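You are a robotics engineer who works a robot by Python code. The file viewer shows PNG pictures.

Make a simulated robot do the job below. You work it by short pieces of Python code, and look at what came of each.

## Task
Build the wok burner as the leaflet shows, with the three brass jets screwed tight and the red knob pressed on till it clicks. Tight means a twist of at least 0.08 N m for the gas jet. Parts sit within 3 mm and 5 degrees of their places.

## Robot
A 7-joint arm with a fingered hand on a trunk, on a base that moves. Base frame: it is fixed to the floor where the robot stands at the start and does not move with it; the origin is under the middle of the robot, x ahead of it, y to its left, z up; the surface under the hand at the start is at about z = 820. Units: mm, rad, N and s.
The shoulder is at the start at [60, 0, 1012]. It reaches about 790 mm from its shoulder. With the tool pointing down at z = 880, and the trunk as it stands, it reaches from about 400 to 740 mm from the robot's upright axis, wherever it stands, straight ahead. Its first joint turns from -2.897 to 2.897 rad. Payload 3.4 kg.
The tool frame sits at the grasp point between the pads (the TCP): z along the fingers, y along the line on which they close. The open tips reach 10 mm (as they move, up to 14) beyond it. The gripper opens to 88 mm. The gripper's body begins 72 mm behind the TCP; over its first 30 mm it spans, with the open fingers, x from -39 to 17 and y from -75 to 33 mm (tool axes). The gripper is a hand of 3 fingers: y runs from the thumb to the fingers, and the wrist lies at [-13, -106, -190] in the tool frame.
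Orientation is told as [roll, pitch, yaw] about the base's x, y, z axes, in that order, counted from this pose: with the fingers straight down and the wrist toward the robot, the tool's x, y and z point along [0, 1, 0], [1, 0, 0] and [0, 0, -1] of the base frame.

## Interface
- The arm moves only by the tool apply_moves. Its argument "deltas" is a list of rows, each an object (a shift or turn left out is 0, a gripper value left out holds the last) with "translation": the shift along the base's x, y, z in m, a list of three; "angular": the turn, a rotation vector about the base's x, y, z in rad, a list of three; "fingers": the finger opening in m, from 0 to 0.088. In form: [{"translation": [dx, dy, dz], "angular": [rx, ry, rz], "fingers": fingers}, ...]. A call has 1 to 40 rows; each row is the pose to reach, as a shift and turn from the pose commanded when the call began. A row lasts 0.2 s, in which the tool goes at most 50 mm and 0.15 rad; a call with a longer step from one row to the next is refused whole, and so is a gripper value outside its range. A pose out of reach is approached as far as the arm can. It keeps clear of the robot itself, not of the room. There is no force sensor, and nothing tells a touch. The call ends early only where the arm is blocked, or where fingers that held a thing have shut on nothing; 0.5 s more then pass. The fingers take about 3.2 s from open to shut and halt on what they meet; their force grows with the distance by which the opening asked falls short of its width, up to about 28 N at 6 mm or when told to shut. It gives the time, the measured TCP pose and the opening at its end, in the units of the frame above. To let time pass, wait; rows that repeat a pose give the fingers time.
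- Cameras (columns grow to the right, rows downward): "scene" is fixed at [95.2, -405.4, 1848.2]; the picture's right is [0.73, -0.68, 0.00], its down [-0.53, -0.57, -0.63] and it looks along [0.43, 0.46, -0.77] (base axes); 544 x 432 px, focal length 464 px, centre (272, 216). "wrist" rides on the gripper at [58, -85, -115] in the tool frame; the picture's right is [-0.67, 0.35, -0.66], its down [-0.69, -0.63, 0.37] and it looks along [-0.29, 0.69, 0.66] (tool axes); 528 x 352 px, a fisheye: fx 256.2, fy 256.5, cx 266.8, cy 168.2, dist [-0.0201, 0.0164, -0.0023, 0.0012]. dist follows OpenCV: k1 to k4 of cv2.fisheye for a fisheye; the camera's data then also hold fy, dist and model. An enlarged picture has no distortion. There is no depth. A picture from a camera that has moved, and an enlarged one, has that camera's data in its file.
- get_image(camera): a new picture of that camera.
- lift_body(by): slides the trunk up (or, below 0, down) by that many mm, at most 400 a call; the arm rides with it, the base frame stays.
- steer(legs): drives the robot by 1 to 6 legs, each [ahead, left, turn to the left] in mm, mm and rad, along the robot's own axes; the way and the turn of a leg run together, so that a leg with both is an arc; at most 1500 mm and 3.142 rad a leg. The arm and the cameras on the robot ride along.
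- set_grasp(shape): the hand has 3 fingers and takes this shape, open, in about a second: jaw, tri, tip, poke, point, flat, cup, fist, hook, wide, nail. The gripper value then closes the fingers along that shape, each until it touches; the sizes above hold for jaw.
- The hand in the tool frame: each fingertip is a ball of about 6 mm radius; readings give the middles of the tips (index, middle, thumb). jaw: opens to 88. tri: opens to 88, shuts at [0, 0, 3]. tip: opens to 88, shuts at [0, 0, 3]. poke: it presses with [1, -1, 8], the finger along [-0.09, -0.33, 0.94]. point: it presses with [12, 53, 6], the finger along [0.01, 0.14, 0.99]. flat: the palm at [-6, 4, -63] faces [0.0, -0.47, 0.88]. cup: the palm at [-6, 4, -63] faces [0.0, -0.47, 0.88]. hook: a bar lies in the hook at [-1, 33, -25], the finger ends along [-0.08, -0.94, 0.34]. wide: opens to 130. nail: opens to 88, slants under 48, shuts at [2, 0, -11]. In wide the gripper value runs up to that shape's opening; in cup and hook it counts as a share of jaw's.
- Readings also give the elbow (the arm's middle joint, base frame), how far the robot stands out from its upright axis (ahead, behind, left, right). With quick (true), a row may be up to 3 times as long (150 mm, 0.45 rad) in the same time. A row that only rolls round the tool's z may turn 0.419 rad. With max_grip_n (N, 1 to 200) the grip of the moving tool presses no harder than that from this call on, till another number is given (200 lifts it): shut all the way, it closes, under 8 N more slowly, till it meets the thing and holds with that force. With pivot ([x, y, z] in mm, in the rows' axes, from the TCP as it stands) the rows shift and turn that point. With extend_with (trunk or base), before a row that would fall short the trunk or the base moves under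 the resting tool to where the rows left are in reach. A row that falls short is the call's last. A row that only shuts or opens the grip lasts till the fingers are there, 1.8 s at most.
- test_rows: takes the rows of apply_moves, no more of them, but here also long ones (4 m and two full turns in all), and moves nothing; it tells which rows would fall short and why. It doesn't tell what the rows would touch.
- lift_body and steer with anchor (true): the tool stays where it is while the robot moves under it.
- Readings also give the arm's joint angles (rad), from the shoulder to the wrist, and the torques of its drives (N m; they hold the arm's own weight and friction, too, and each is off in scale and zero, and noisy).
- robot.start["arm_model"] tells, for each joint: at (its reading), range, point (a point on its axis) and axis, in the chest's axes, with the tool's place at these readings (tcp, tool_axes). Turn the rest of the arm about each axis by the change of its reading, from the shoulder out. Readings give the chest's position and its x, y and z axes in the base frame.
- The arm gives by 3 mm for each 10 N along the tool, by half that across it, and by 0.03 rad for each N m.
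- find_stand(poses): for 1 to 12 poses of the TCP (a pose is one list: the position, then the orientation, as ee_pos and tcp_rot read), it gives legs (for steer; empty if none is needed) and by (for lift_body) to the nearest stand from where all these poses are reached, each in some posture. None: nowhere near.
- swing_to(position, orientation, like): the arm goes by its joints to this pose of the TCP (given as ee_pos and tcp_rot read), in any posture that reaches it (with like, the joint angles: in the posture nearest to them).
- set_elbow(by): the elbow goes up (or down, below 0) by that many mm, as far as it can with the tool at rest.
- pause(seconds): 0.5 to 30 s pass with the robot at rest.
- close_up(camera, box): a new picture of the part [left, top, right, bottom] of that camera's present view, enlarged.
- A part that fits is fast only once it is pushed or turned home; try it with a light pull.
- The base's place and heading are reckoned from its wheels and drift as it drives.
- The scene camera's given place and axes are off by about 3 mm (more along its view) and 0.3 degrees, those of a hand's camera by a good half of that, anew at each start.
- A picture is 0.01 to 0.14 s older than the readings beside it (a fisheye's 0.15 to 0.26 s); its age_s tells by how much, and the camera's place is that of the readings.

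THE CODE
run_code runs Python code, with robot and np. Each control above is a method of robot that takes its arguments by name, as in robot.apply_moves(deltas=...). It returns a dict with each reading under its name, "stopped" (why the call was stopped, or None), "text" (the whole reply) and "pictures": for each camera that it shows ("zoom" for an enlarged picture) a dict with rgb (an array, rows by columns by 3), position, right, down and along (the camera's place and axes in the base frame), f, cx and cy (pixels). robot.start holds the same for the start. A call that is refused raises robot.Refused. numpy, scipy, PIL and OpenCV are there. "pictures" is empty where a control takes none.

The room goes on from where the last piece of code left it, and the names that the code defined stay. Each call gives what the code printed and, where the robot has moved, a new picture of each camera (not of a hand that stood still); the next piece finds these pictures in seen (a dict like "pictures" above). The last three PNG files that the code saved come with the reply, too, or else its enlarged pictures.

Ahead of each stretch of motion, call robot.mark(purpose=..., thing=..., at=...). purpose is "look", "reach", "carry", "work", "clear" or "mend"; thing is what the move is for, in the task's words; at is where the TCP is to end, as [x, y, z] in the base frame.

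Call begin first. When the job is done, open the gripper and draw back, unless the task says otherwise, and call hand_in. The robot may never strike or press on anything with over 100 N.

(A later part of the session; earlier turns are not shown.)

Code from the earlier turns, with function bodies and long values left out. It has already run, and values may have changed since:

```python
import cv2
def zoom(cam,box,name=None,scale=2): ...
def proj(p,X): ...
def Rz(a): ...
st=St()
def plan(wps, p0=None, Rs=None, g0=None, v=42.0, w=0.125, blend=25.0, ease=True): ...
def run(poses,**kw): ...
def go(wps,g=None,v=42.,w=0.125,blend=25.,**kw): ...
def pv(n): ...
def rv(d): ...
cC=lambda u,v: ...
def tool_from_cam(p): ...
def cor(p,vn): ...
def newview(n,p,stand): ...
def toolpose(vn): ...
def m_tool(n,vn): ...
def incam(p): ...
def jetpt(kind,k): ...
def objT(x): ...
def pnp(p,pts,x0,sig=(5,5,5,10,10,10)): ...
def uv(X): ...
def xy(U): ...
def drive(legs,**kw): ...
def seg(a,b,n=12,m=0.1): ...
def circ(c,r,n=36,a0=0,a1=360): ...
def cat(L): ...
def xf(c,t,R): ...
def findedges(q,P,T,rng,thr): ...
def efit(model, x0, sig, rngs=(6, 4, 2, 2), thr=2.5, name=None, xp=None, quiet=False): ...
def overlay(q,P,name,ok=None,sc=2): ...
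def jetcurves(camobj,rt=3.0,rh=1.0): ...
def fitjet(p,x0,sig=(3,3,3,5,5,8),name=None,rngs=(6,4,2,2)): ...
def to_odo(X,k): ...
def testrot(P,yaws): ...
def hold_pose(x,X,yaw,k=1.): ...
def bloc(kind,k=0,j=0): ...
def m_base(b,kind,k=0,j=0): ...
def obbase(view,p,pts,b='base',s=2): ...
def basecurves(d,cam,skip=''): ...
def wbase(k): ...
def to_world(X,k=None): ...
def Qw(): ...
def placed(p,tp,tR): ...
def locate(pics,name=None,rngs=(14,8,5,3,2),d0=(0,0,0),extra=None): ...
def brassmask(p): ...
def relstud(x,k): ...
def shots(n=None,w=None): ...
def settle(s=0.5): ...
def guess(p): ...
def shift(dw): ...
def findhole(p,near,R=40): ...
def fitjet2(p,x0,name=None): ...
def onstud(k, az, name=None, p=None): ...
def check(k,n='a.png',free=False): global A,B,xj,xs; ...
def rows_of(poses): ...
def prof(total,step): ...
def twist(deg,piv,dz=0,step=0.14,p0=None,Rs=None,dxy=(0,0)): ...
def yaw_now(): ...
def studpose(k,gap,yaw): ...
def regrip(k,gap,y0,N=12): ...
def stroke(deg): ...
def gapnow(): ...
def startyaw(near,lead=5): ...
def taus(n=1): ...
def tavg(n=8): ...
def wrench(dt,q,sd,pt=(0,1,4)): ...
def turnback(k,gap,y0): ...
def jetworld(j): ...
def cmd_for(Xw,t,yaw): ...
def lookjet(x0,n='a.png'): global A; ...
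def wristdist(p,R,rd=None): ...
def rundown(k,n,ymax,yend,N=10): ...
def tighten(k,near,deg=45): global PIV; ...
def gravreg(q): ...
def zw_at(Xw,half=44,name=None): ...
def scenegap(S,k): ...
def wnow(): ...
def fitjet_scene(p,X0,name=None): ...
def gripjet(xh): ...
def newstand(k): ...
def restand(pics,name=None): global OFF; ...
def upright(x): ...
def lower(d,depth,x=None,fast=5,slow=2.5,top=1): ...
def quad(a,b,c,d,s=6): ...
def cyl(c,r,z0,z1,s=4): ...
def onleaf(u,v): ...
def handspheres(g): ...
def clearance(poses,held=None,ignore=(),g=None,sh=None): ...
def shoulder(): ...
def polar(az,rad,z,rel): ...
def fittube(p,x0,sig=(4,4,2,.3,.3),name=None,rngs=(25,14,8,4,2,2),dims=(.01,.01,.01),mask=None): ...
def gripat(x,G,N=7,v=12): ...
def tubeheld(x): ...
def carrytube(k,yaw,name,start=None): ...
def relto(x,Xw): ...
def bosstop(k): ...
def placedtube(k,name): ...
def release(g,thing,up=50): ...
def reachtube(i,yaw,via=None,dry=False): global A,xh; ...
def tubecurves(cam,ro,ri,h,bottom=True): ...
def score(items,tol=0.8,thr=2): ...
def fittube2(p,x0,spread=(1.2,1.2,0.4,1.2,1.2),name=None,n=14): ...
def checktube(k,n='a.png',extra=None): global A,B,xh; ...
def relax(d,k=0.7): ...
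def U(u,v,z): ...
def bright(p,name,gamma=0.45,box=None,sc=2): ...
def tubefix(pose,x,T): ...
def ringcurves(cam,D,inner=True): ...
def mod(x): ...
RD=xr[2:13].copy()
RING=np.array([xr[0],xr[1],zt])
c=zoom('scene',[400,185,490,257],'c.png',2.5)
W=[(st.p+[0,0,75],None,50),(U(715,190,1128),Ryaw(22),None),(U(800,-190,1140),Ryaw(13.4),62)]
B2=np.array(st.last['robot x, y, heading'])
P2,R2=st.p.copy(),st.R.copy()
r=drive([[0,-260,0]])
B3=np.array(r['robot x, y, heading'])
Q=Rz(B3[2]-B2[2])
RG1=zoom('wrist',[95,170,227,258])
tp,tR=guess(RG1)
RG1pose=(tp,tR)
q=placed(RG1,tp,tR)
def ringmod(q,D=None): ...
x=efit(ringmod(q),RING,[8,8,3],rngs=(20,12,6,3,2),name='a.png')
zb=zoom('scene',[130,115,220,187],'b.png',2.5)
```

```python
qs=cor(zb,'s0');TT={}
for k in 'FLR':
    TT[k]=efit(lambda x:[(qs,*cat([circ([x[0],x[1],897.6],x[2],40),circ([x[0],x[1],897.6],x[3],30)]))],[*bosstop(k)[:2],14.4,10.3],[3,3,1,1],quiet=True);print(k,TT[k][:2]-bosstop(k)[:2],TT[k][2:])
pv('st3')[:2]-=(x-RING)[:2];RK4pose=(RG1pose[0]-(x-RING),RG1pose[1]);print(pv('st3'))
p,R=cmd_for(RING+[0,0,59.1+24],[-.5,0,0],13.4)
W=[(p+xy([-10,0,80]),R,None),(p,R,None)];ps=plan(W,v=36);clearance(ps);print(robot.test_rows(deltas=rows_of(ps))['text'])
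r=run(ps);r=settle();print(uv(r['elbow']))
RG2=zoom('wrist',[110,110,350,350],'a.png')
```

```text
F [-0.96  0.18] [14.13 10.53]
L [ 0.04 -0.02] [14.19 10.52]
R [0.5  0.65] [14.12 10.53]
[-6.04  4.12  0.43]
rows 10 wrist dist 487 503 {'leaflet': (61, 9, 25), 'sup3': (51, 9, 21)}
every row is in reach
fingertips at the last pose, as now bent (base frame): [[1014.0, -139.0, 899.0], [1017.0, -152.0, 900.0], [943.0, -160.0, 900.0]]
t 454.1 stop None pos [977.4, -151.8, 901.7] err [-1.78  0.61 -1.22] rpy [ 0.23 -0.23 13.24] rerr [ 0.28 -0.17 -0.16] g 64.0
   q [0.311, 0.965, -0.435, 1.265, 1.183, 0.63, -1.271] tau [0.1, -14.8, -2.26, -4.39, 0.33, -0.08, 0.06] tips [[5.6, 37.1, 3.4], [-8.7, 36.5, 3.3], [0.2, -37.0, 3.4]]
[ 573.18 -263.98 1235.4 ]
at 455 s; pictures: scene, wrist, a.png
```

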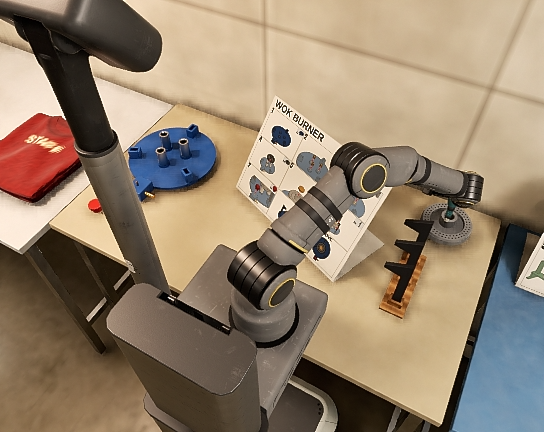

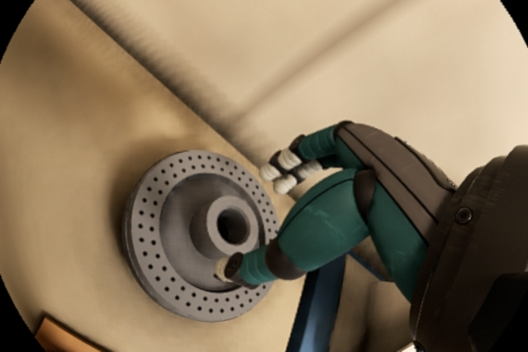

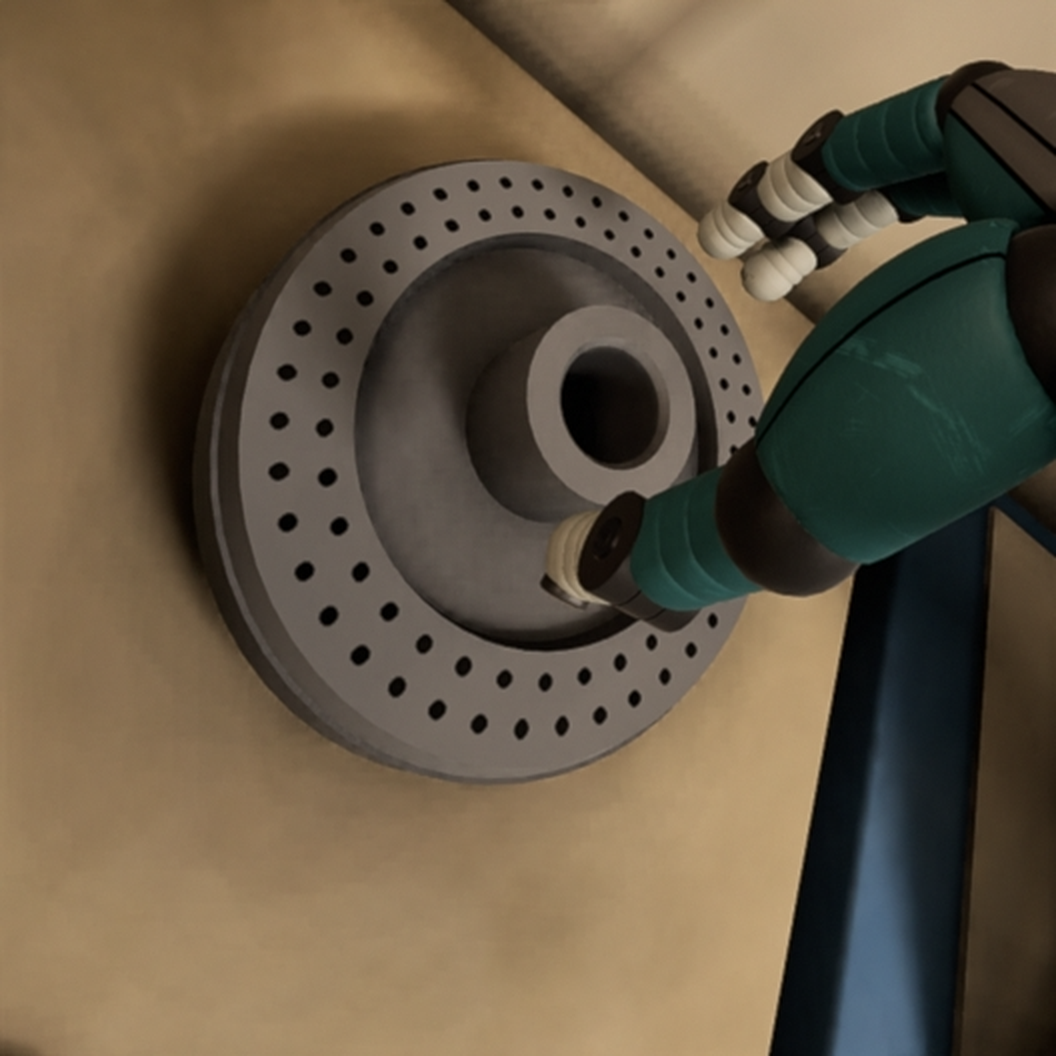

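```python
def ringc(cam,D=None):
    rh,zh,rhi,rd,zd,ri,ro,zr,rm,zm,zb=RD if D is None else D;a=np.degrees(np.arctan2(cam[1],cam[0]))
    return cat([circ([0,0,zh],rh,48),circ([0,0,zh],rhi,30),circ([0,0,zr],ri,90),circ([0,0,zr],ro,120),circ([0,0,zm],rm,40,a-60,a+60),circ([0,0,zb],rm,40,a-45,a+45)])
def handmask(q,g):
    m=np.ones(np.asarray(q['rgb']).shape[:2],np.uint8);S=handspheres(g)[:17]
    for i,s in enumerate(S):
        for t in np.linspace(0,1,6):
            c=s if i in(4,9,16) else s+(S[i+1]-s)*t;a=proj(q,c[:3]);d=(c[:3]-q['position'])@q['along']
            if d>20: cv2.circle(m,(int(a[0]),int(a[1])),int((c[3]+1)*q['f']/d),0,-1)
    return m.astype(bool)
def fitring(p,x0,name=None,rngs=(14,8,5,3,2)):
    q=incam(p);q['mask']=handmask(q,st.last['gripper_width'])
    def mod(x):
        t,R=objT([*x[:5],0]);return [(q,*xf(ringc(R.T@(q['position']-t)),t,R))]
    return efit(mod,x0,(4,4,3,2,2),rngs=rngs,thr=2,name=name)
x=fitring(RG2,[-.5,0,83,0,0],'a.png');print(wnow())
```

```text
fit [-1.26  0.61 83.78 -0.16  0.27] +- [0.06 0.05 0.07 0.08 0.06] n 327 med px 0.12
wrench by hand [-0.792, 0.545, 0.633, -0.078, -0.018, -0.06] +- [0.546, 0.413, 0.409, 0.082, 0.089, 0.061] res [-0.07 -0.17  0.11  0.19  0.   -0.03 -0.01]
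[-0.79  0.54  0.63 -0.08 -0.02 -0.06]
at 455 s; pictures: a.png
```

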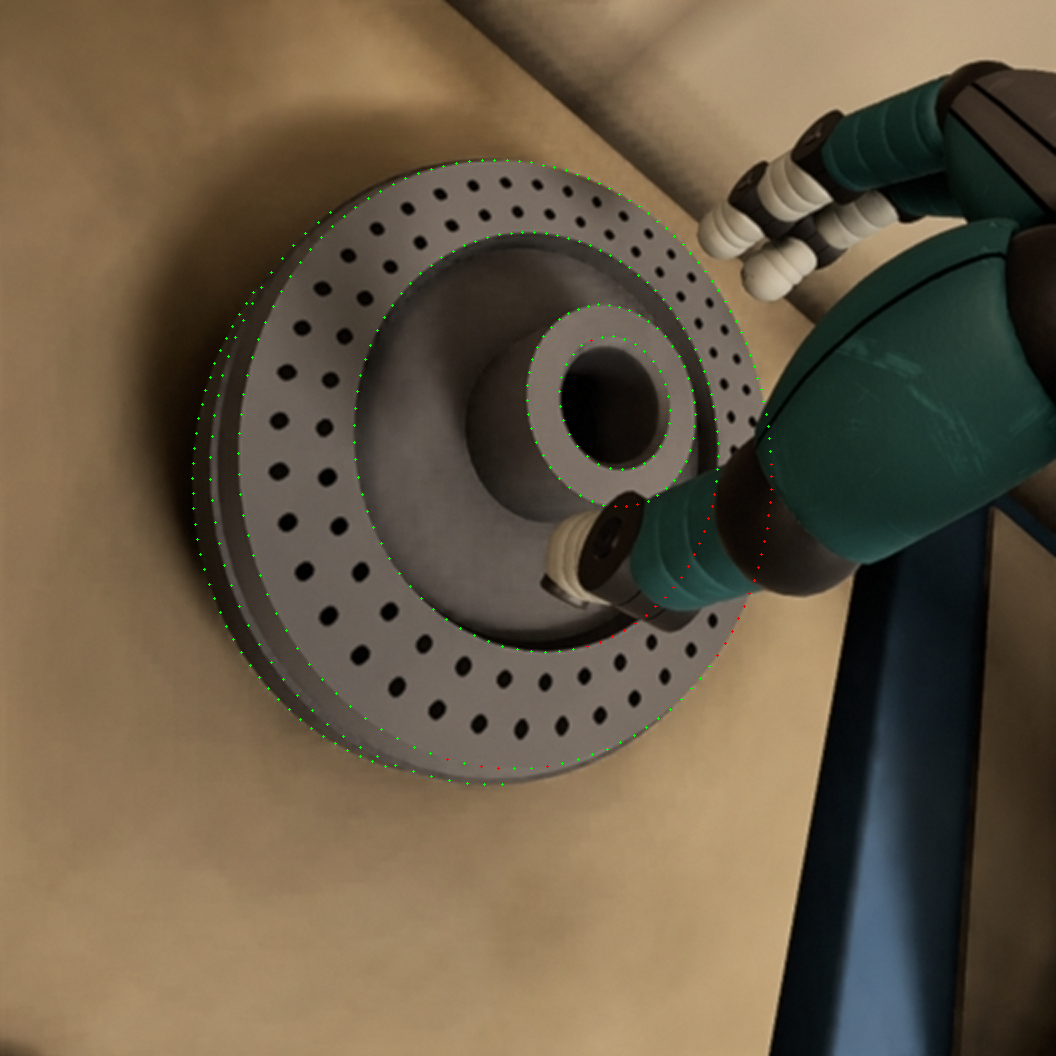

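```python
G=np.array([-1,0.3,47.]);d=st.R@(x[:3]-G);p=st.p+d
run(plan([(st.p+[d[0],d[1],d[2]*.4],None,56),(p,None,50)],v=12,blend=3));run([(p,st.R,0)],max_grip_n=7)
r=run([(p,st.R,0)],max_grip_n=18);settle()
RG3=zoom('wrist',[110,80,380,350]);x=fitring(RG3,[-1,.3,47,0,0],'a.png');w0=wnow()
```

```text
t 456.1 stop None pos [980.7, -150.7, 866.4] err [1.15 1.89 0.26] rpy [ 0.23 -0.23 13.24] rerr [ 0.28 -0.17 -0.16] g 51.8
   q [0.346, 1.045, -0.377, 1.236, 1.229, 0.574, -1.335] tau [0.01, -14.88, -2.08, -4.38, 0.28, -0.07, 0.05] tips [[4.6, 30.7, 4.0], [-8.4, 30.9, 4.1], [0.1, -30.5, 2.5]]
t 457.9 stop None pos [981.2, -150.2, 866.0] err [ 1.65  2.39 -0.14] rpy [ 0.23 -0.23 13.24] rerr [ 0.28 -0.17 -0.16] g 34.9
   q [0.346, 1.045, -0.377, 1.236, 1.229, 0.574, -1.335] tau [0.93, -14.88, -2.87, -3.92, 0.02, 0.02, 0.03] tips [[4.9, 21.0, 3.7], [-10.1, 21.8, 3.3], [-0.3, -26.9, 1.7]]
t 458.7 stop None pos [981.0, -150.4, 866.0] err [ 1.45  2.19 -0.14] rpy [ 0.23 -0.23 13.12] rerr [ 0.28 -0.17 -0.28] g 32.8
   q [0.346, 1.045, -0.377, 1.236, 1.229, 0.572, -1.335] tau [0.53, -15.23, -2.89, -3.85, 0.03, -0.06, 0.04] tips [[6.4, 20.3, 2.9], [-8.9, 20.7, 2.7], [1.3, -26.4, 2.3]]
fit [-2.58 -1.93 46.73 -0.11  0.28] +- [0.06 0.05 0.07 0.08 0.07] n 255 med px 0.14
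wrench by hand [-2.034, -1.141, 1.138, 0.017, -0.037, 0.063] +- [0.569, 0.416, 0.443, 0.082, 0.09, 0.06] res [ 0.19 -0.08  0.26  0.07  0.01 -0.01 -0.01]
at 459 s; pictures: scene, wrist, a.png
```

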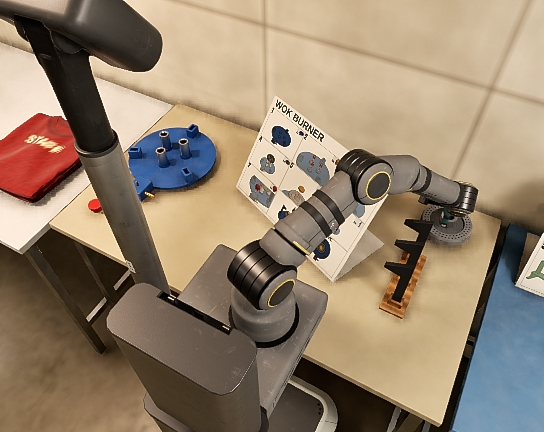

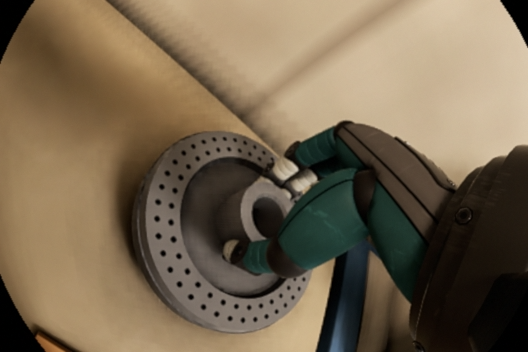

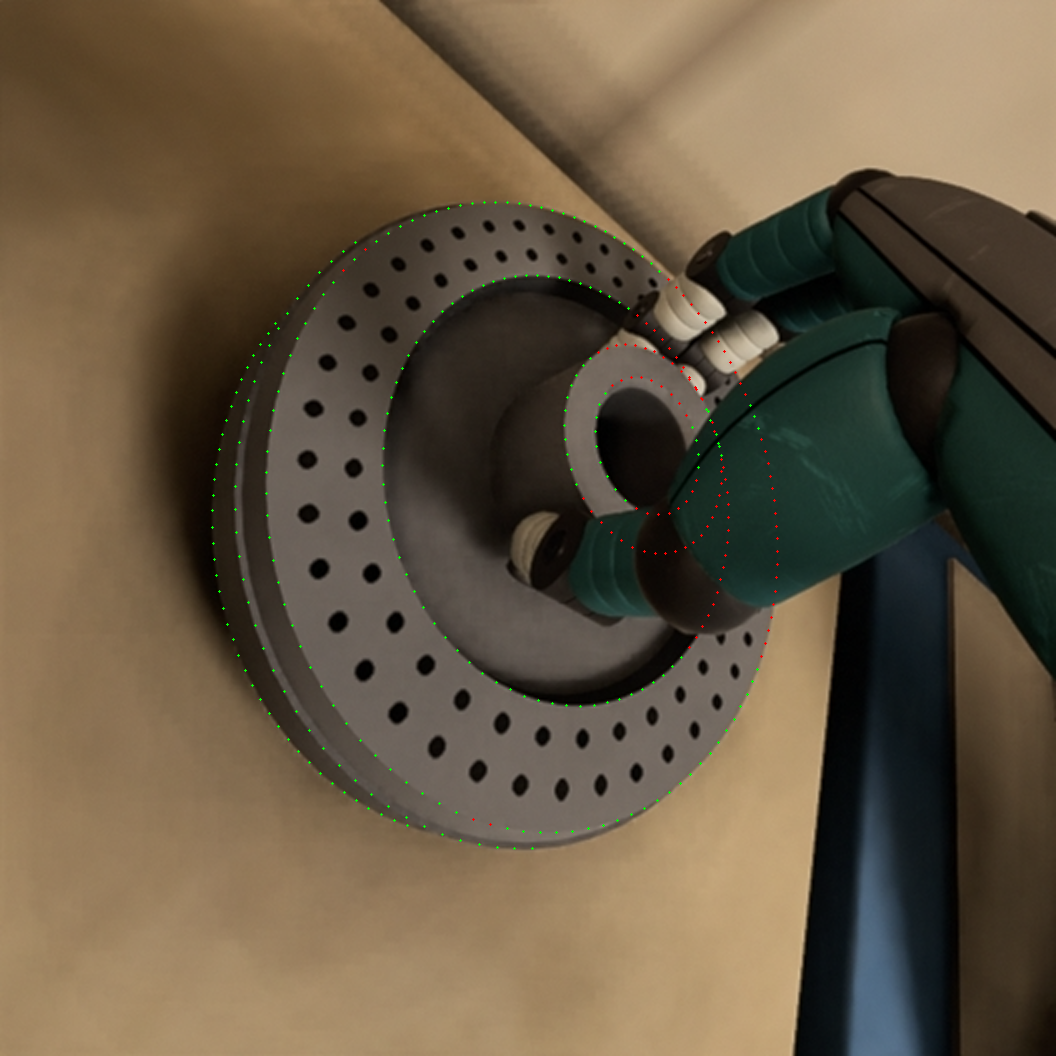

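```python
BC=np.array([*pv('base')[:2],0.])
robot.mark(purpose='carry',thing='burner ring',at=to_odo(BC+[0,0,928],2).tolist())
go([(st.p+[0,0,16],None,None)],v=7);settle()
RG4=zoom('wrist',[110,80,380,350]);x=fitring(RG4,x,'a.png');w0=wnow()
```

```text
t 460.4 stop None pos [980.2, -151.4, 877.9] err [ 0.65  1.19 -4.24] rpy [ 0.34 -0.23 13.24] rerr [ 0.39 -0.14 -0.16] g 29.7
   q [0.339, 1.016, -0.391, 1.248, 1.208, 0.592, -1.311] tau [-0.19, -20.85, -3.36, -7.78, 0.75, -0.09, 0.19] tips [[6.3, 18.7, 2.6], [-9.6, 20.9, 3.3], [0.7, -26.6, 2.5]]
fit [-3.61 -3.24 56.82  3.1   0.81] +- [0.06 0.06 0.07 0.08 0.08] n 259 med px 0.14
wrench by hand [-1.232, 0.439, 10.922, -0.119, -0.037, -0.051] +- [0.561, 0.415, 0.429, 0.082, 0.09, 0.06] res [-0.08 -0.28  0.21  0.32  0.02 -0.05 -0.01]
at 461 s; pictures: scene, wrist, a.png
```

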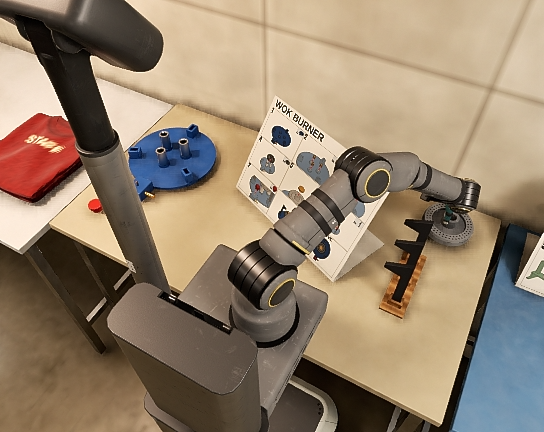

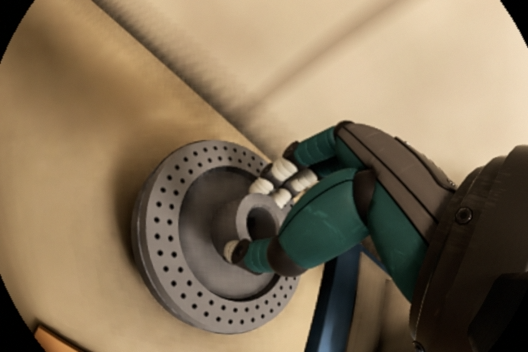

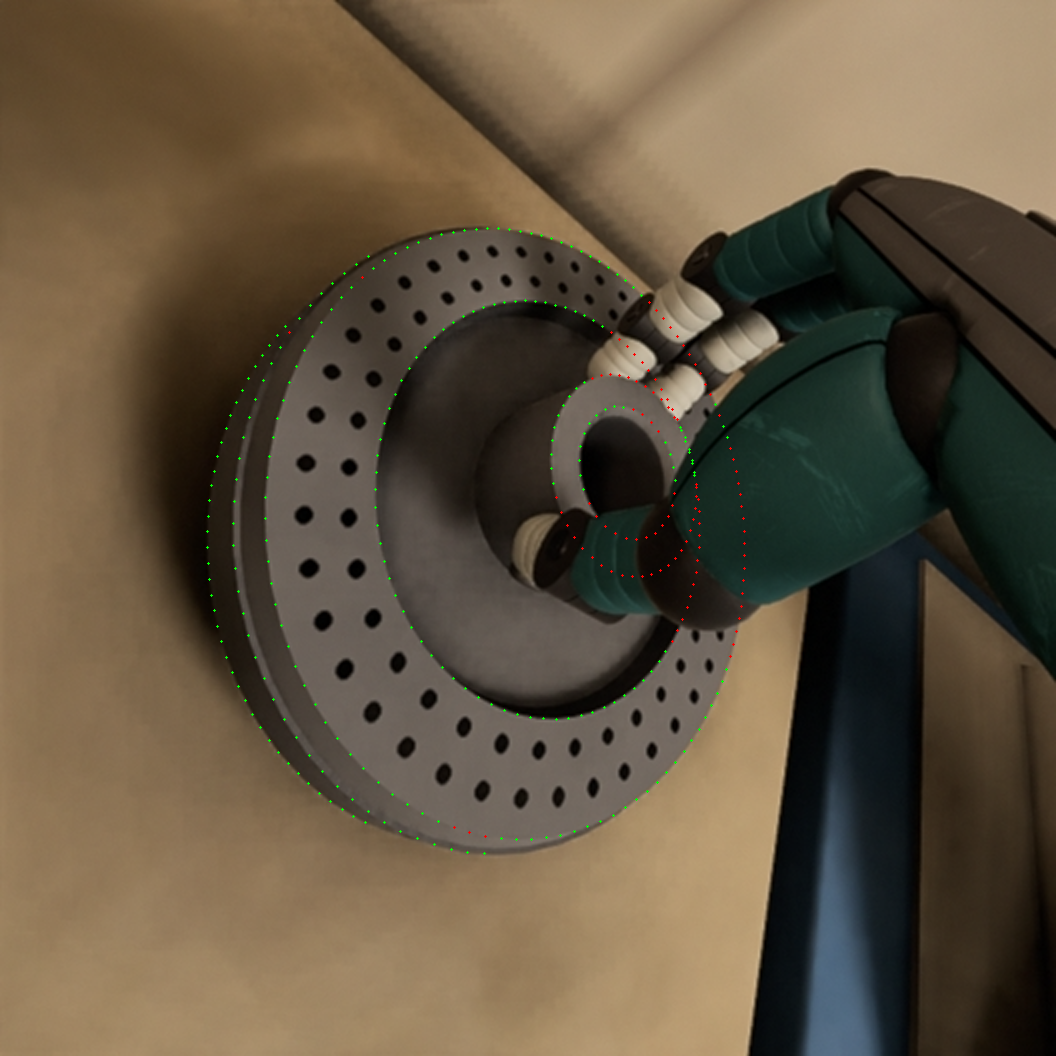

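```python
RG5=zoom('wrist',[110,80,380,350]);x5=fitring(RG5,x)
zs=zoom('scene',[402,188,492,260],'b.png',2.5)
qs=cor(zs,'s0')
def mod(x):
    t=x[:3];R=rv([x[3],x[4],0]);return [(qs,*xf(ringc(R.T@(qs['position']-t)),t,R))]
xs=efit(mod,[*RING,0,0],(4,4,.5,3,3),rngs=(8,5,3,2));print(xs[:3]-RING)
# hub foot circle from three views
q1=placed(RG1,*RG1pose);t1=np.array([980.57,-146.09,817.57]);q2=incam(RG2);t2,R2_=objT([-1.26,0.61,83.78,-0.16,0.27,0]);q3=cor(c,'s0')
def foot(q,t,R,x):
    cam=R.T@(q['position']-t);a=np.degrees(np.arctan2(cam[1],cam[0]));return (q,*xf(cat([circ([0,0,x[1]],x[0],40,a-75,a+60),circ([0,0,x[1]],x[2],40,a+130,a+230)]),t,R))
efit(lambda x:[foot(q2,t2,R2_,x),foot(q1,t1,np.eye(3),x),foot(q3,RING,np.eye(3),x)],[22.5,30,44],[3,3,3],name=['a.png',None,'c.png'],thr=1)
```

```text
fit [-3.61 -3.25 56.82  3.11  0.81] +- [0.06 0.06 0.07 0.08 0.08] n 259 med px 0.13
fit [ 980.28 -148.96  818.05   -1.73   -0.93] +- [0.44 0.16 0.45 0.12 0.11] n 210 med px 0.53
[ 1.16 -2.66 -0.07]
fit [20.72 31.49 44.27] +- [0.08 0.17 0.11] n 237 med px 0.27
at 461 s; pictures: b.png, a.png, c.png
```

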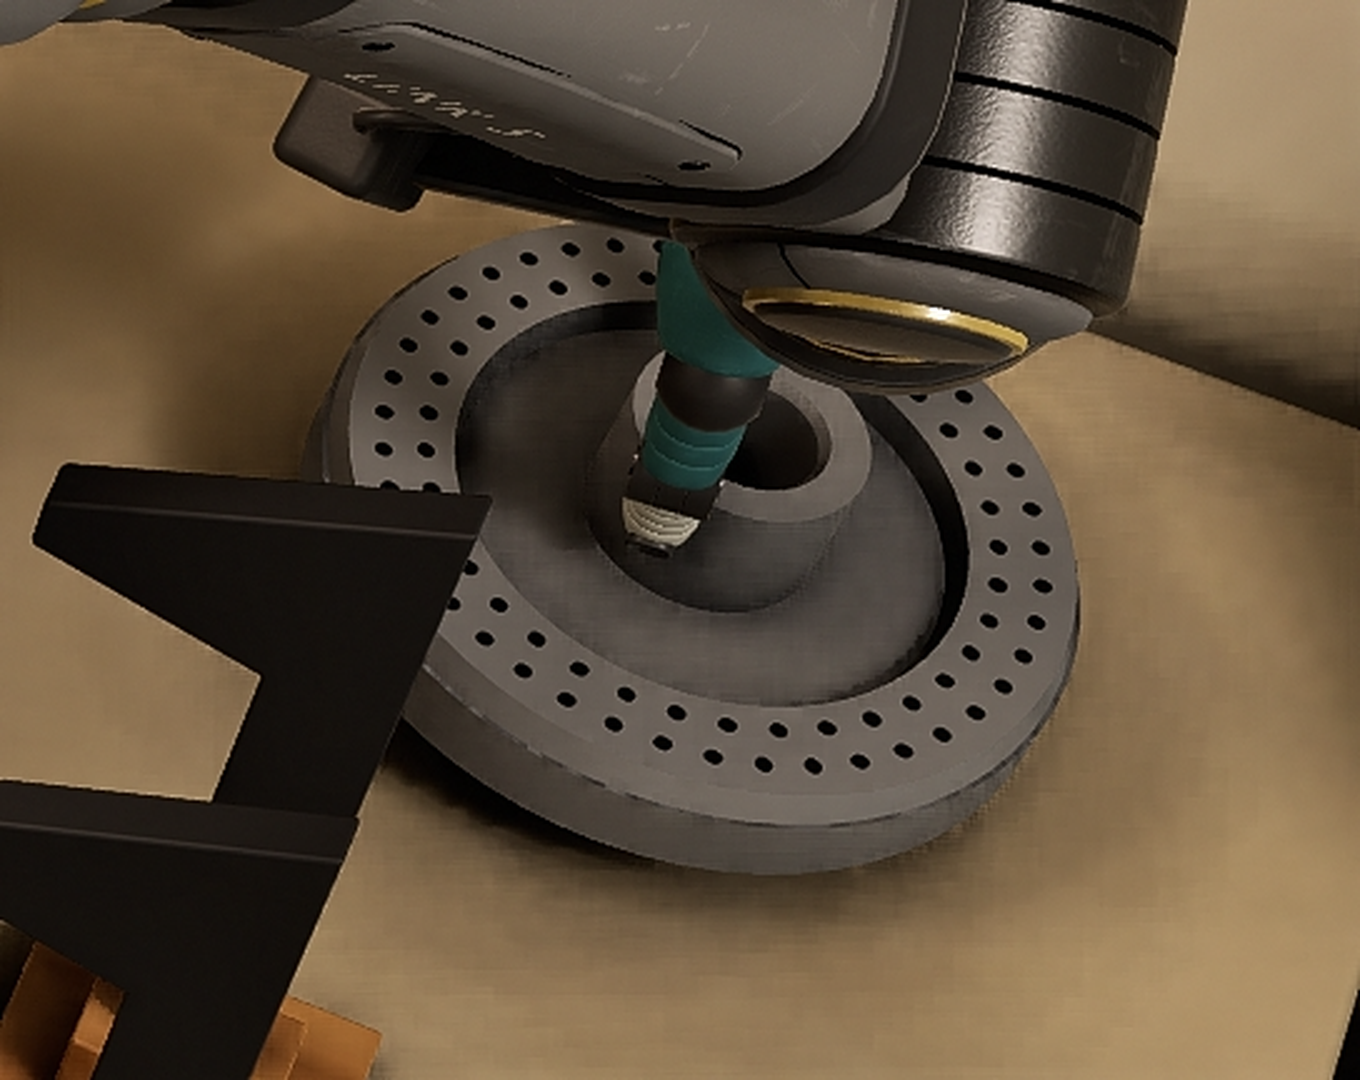

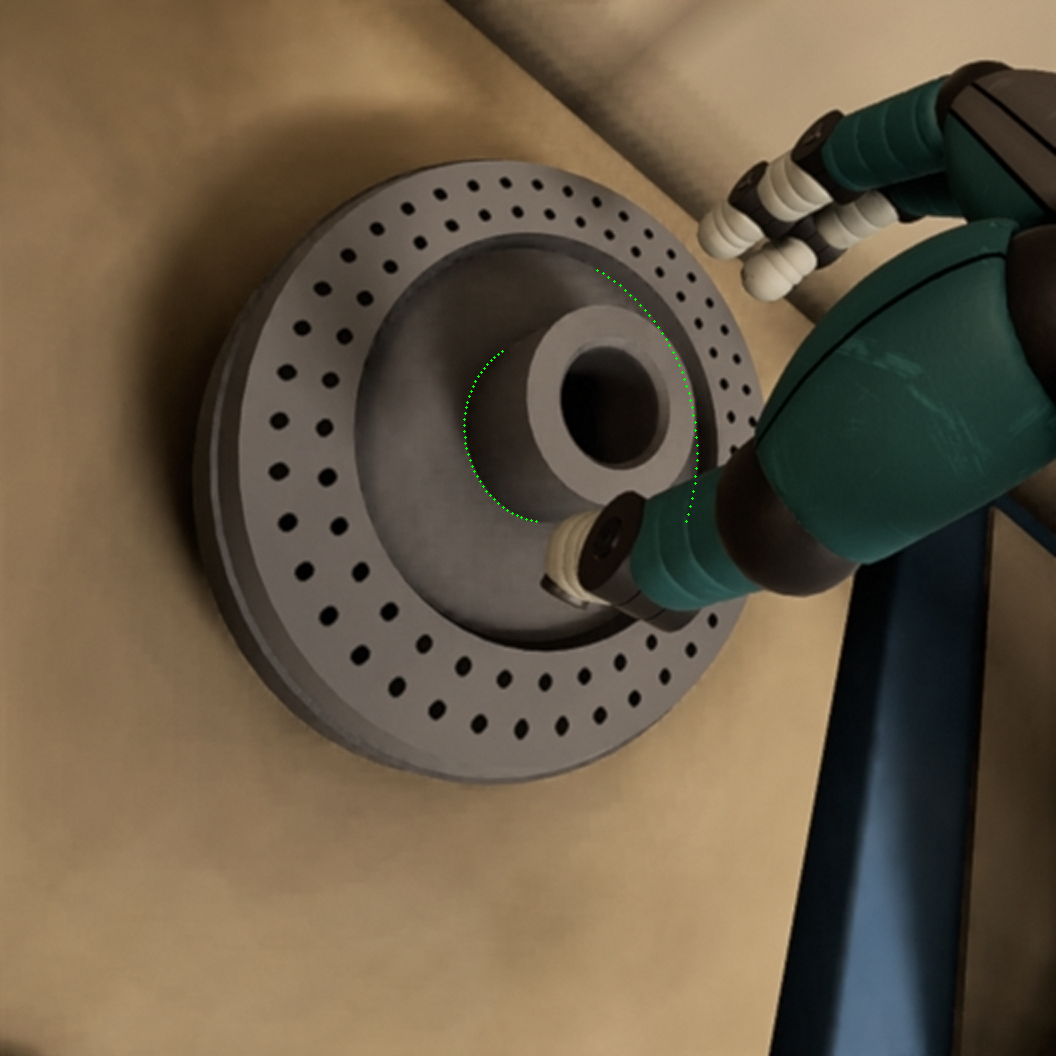

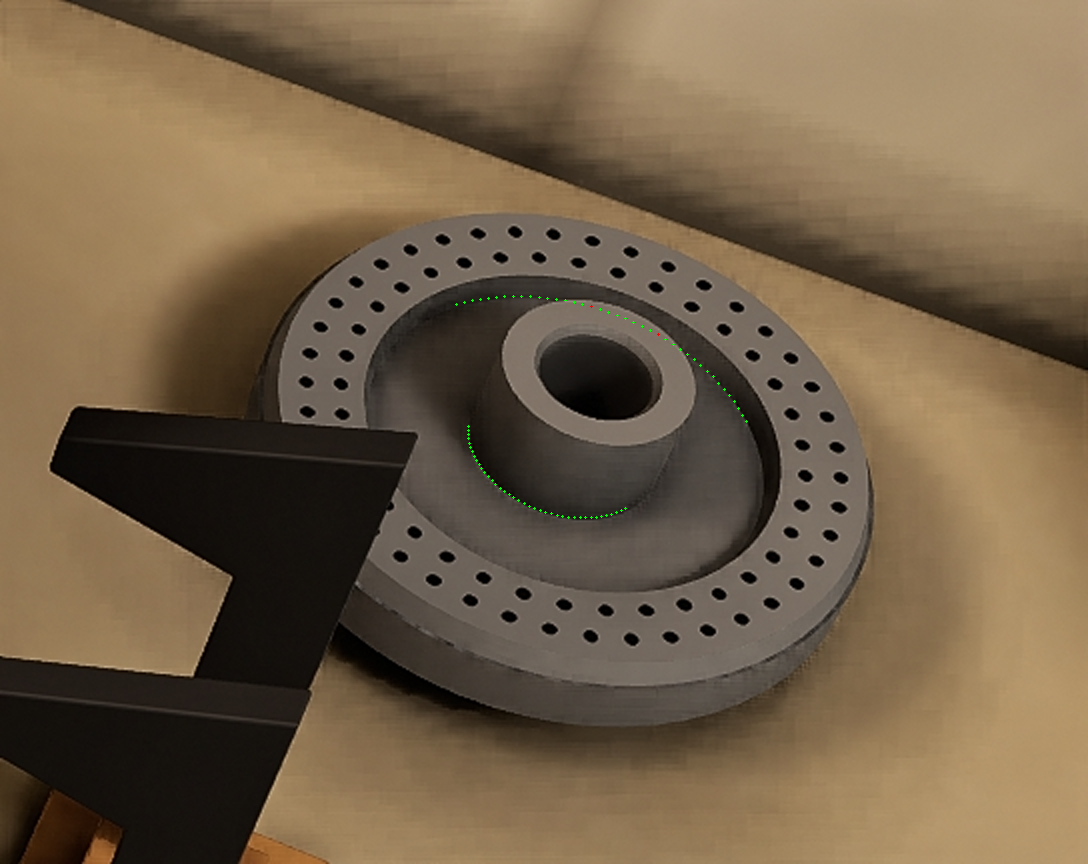

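```python
robot.mark(purpose='mend',thing='burner ring',at=(st.p-[0,0,18.5]).tolist())
p0=st.p.copy();d=st.R@np.array([x[0]+0.5,x[1]+1.8,0])
run([(p0-[0,0,3.5],st.R,None),(p0-[0,0,6.5],st.R,None),(p0-[0,0,6.5],st.R,50),(p0+d*.8-[0,0,13],st.R,50),(p0+d-[0,0,18.5],st.R,50)]);settle()
RG6=zoom('wrist',[110,80,380,350]);x=fitring(RG6,[-.5,-1.8,44.3,0,0],'a.png');w0=wnow()
```

```text
t 463.1 stop None pos [980.9, -153.8, 864.1] err [2.04 2.15 0.46] rpy [ 0.23 -0.23 13.24] rerr [ 0.28 -0.17 -0.16] g 49.5
   q [0.36, 1.047, -0.367, 1.234, 1.225, 0.572, -1.344] tau [0.25, -14.69, -2.04, -4.39, 0.28, -0.04, 0.06] tips [[5.2, 30.0, 2.7], [-9.0, 30.7, 2.9], [0.1, -32.4, 1.9]]
fit [-3.11 -0.25 44.93 -0.07  0.28] +- [0.06 0.05 0.07 0.08 0.07] n 258 med px 0.16
wrench by hand [-0.745, 0.472, 0.957, -0.059, -0.004, -0.042] +- [0.568, 0.418, 0.444, 0.082, 0.09, 0.06] res [-0.   -0.13  0.16  0.12 -0.01 -0.02 -0.  ]
at 464 s; pictures: scene, wrist, a.png
```

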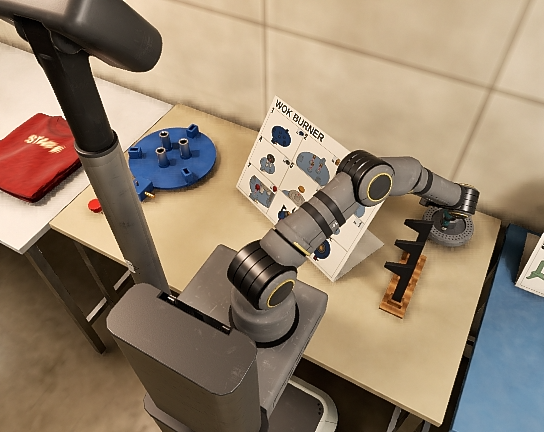

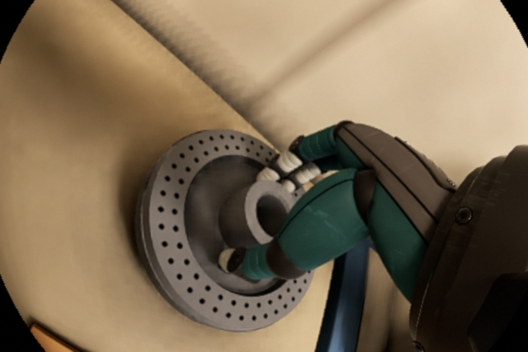

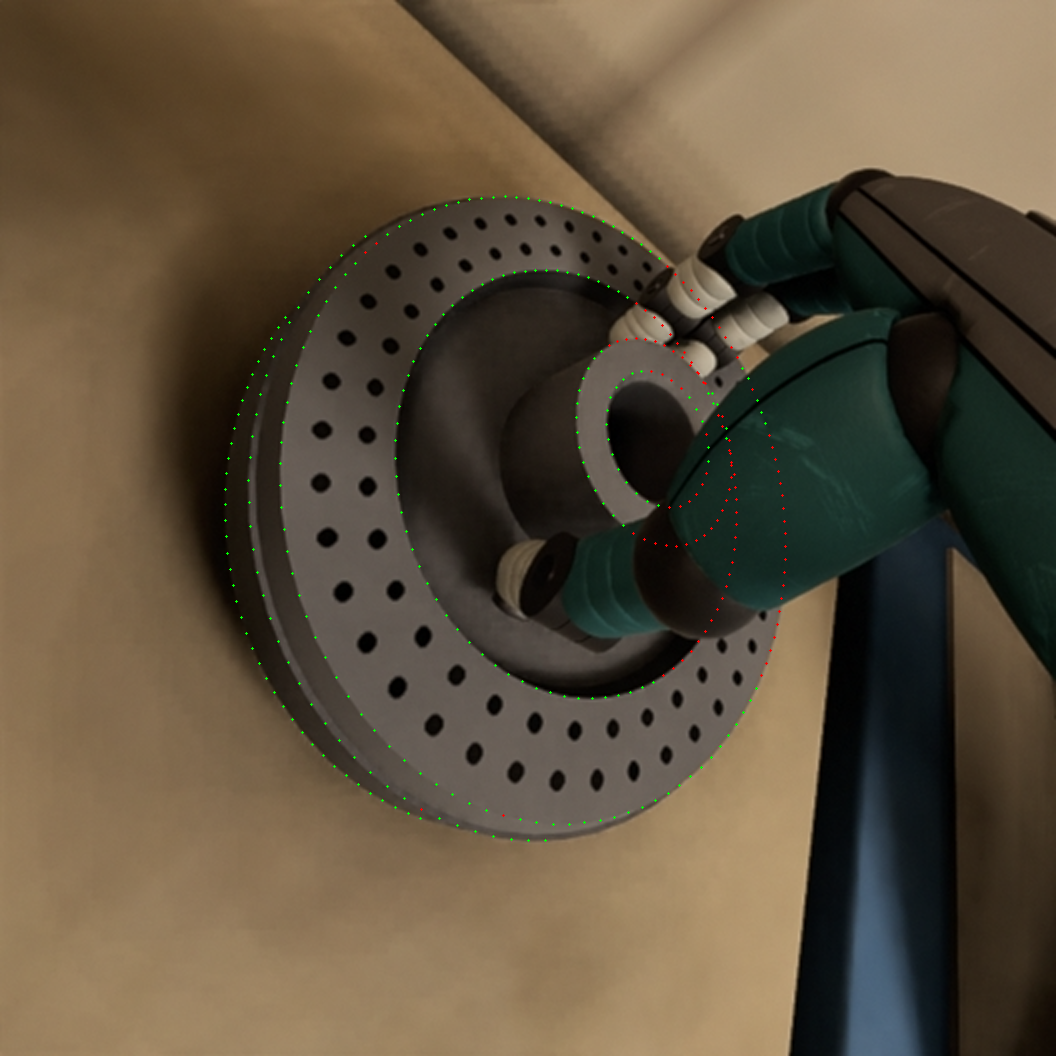

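```python
p=st.p+st.R@np.array([x[0]+0.2,x[1]+1.0,0.3])
run([(p,st.R,None),(p,st.R,0)],max_grip_n=7)
r=run([(p,st.R,0)],max_grip_n=200);r=settle(1.0);print(r['gripper_width'],r['fingertips'])
RG7=zoom('wrist',[110,80,380,350]);x=fitring(RG7,[-.2,-1,44.6,0,0],'a.png');w0=wnow()
```

```text
t 465.1 stop None pos [979.6, -158.3, 862.8] err [-0.67  0.31 -0.54] rpy [ 0.23 -0.23 13.24] rerr [ 0.28 -0.17 -0.16] g 34.9
   q [0.367, 1.056, -0.368, 1.22, 1.223, 0.579, -1.342] tau [0.13, -15.43, -2.26, -4.54, 0.21, -0.05, 0.07] tips [[4.2, 22.8, 4.1], [-9.8, 22.9, 3.2], [0.1, -25.8, 2.8]]
t 465.9 stop None pos [979.6, -157.9, 862.7] err [-0.67  0.71 -0.64] rpy [ 0.23 -0.23 13.24] rerr [ 0.28 -0.17 -0.16] g 29.7
   q [0.367, 1.056, -0.367, 1.222, 1.223, 0.578, -1.344] tau [0.71, -15.61, -2.84, -4.81, 0.19, -0.19, 0.04] tips [[4.7, 22.1, 2.9], [-9.6, 21.7, 2.7], [0.7, -24.7, 3.2]]
28.1 [[5.9, 22.3, 3.1], [-9.6, 21.7, 2.7], [0.3, -23.8, 3.5]]
fit [-0.33 -0.74 44.42 -0.11  0.32] +- [0.06 0.05 0.06 0.08 0.07] n 252 med px 0.13
wrench by hand [0.208, -1.206, 1.049, -0.035, 0.0, -0.045] +- [0.566, 0.42, 0.442, 0.082, 0.09, 0.06] res [-0.03 -0.07  0.05  0.07 -0.   -0.01 -0.  ]
at 467 s; pictures: scene, wrist, a.png
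```

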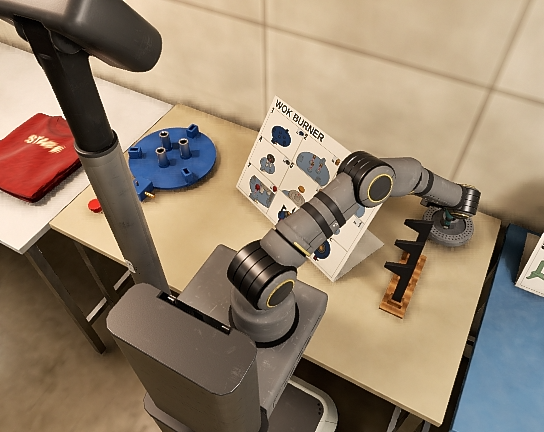

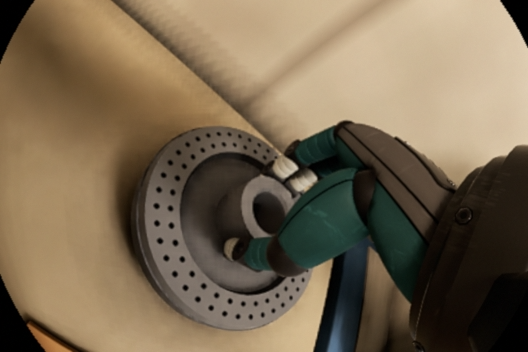

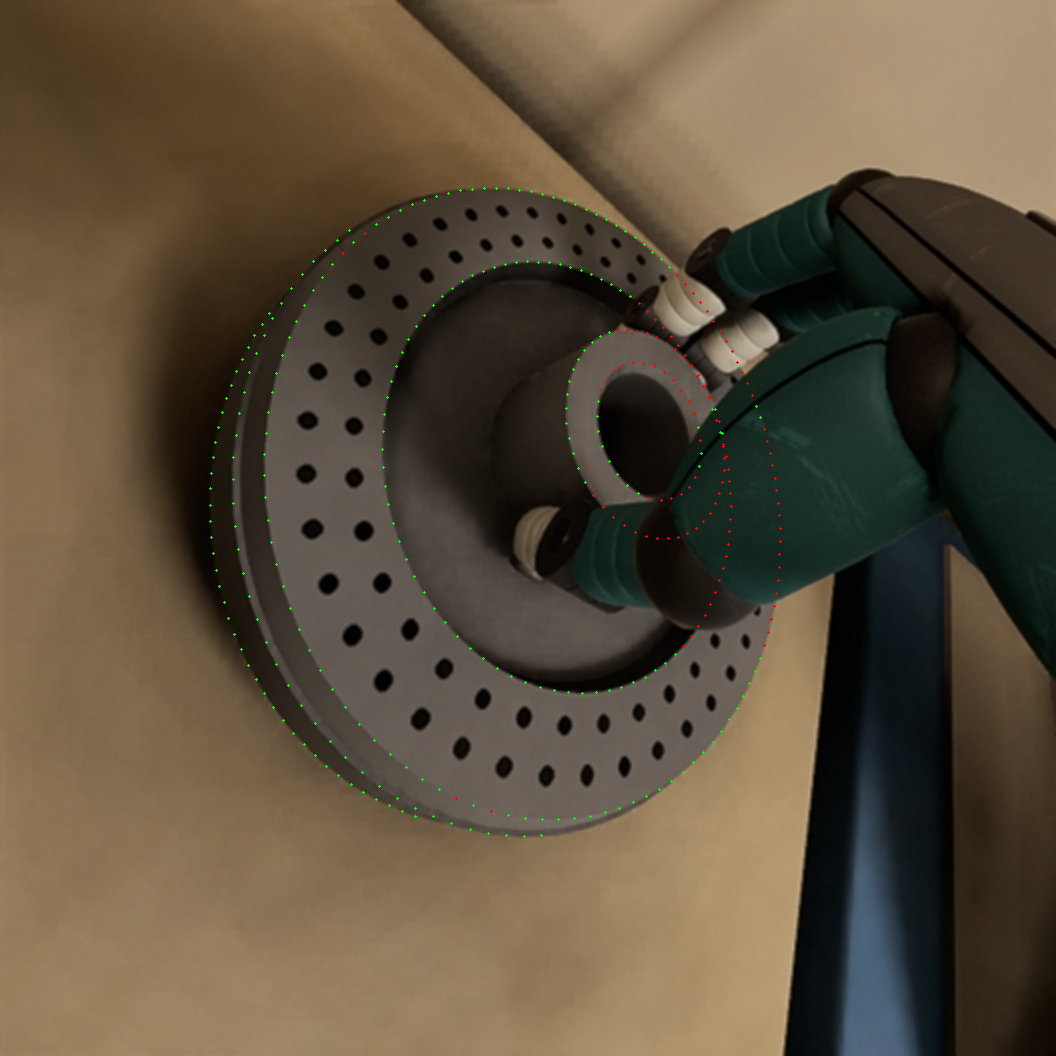

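```python
robot.mark(purpose='carry',thing='burner ring',at=to_odo(BC+[0,0,928],2).tolist())
go([(st.p+[0,0,20],None,None)],v=5);r=settle();print(r['gripper_width'],r['fingertips'])
RG8=zoom('wrist',[110,80,380,350]);x=fitring(RG8,x,'a.png');w0=wnow()
```

```text
t 469.1 stop None pos [980.8, -158.7, 881.9] err [ 0.53 -0.09 -1.44] rpy [ 0.34 -0.11 13.24] rerr [ 0.36 -0.03 -0.16] g 26.6
   q [0.353, 1.011, -0.389, 1.239, 1.19, 0.604, -1.304] tau [-0.08, -22.41, -3.01, -7.58, 0.93, -0.16, 0.16] tips [[5.9, 22.3, 3.1], [-9.6, 21.7, 2.7], [0.3, -23.8, 3.5]]
26.6 [[5.9, 22.3, 3.1], [-9.6, 21.7, 2.7], [0.3, -23.8, 3.5]]
fit [-0.52 -0.77 45.25 -0.15  0.28] +- [0.06 0.05 0.07 0.08 0.07] n 248 med px 0.16
wrench by hand [-1.272, 0.845, 11.835, -0.115, -0.031, -0.086] +- [0.554, 0.417, 0.422, 0.082, 0.089, 0.06] res [-0.08 -0.27  0.2   0.31  0.01 -0.05 -0.01]
at 470 s; pictures: scene, wrist, a.png
```

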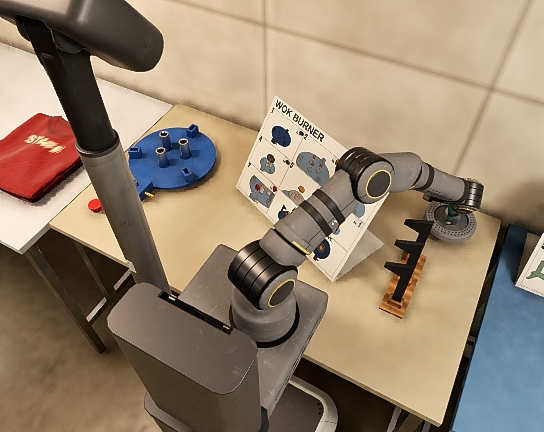

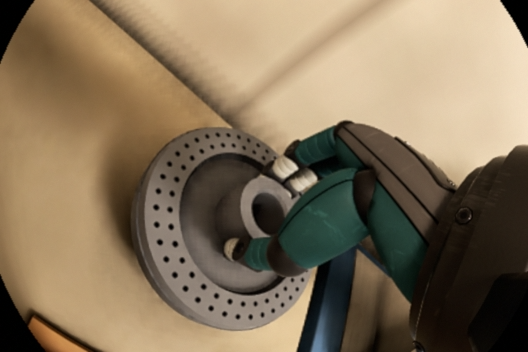

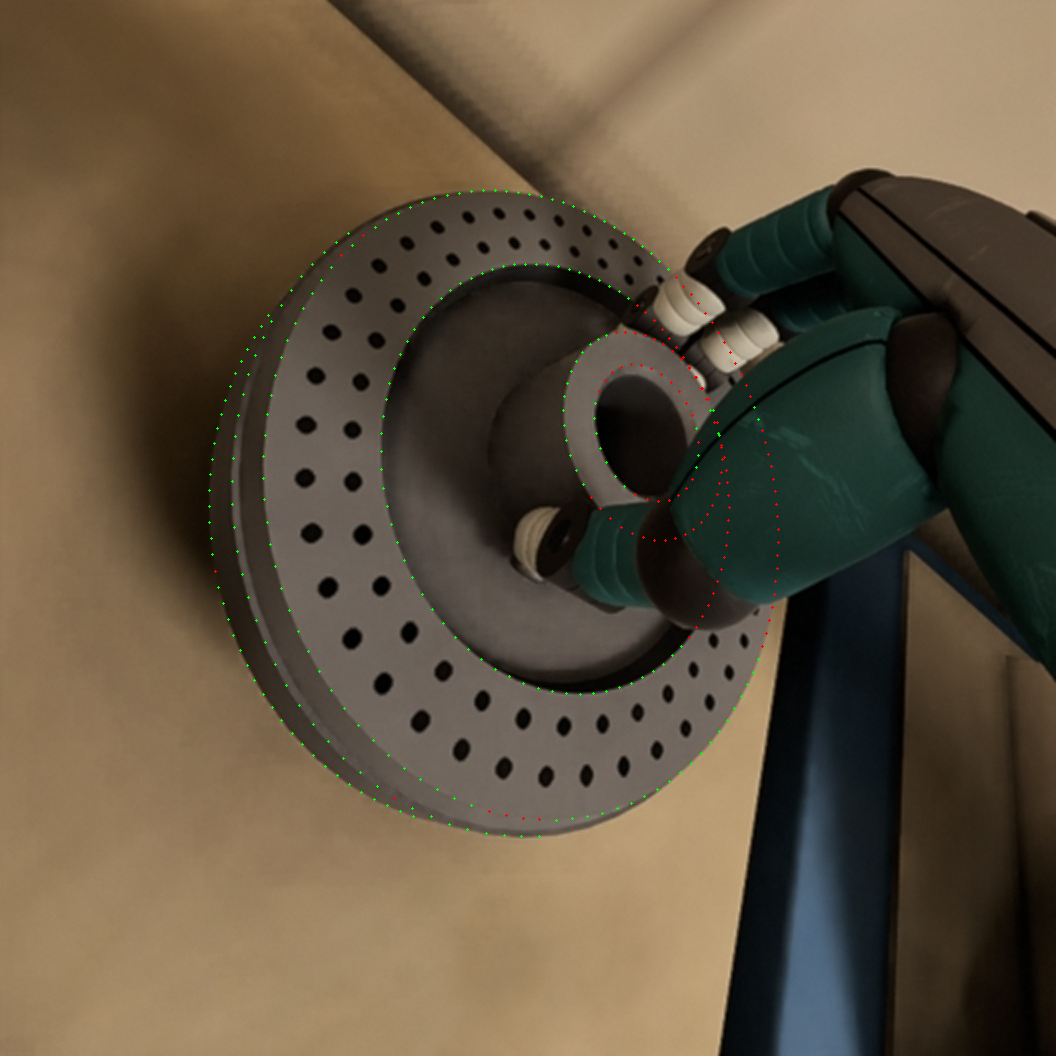

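```python
t0=st.last['time_s'];r=settle(1.0)
RG9=zoom('wrist',[110,80,380,350]);x9=fitring(RG9,x,rngs=(4,2,2));print(r['time_s']-t0,x9-x,r['gripper_width'])
```

```text
fit [-0.53 -0.76 45.25 -0.16  0.28] +- [0.06 0.05 0.07 0.08 0.07] n 250 med px 0.15
1.0 [-0.01  0.    0.   -0.01 -0.  ] 26.6
at 471 s; pictures: scene, wrist, 532_zoom.png
```

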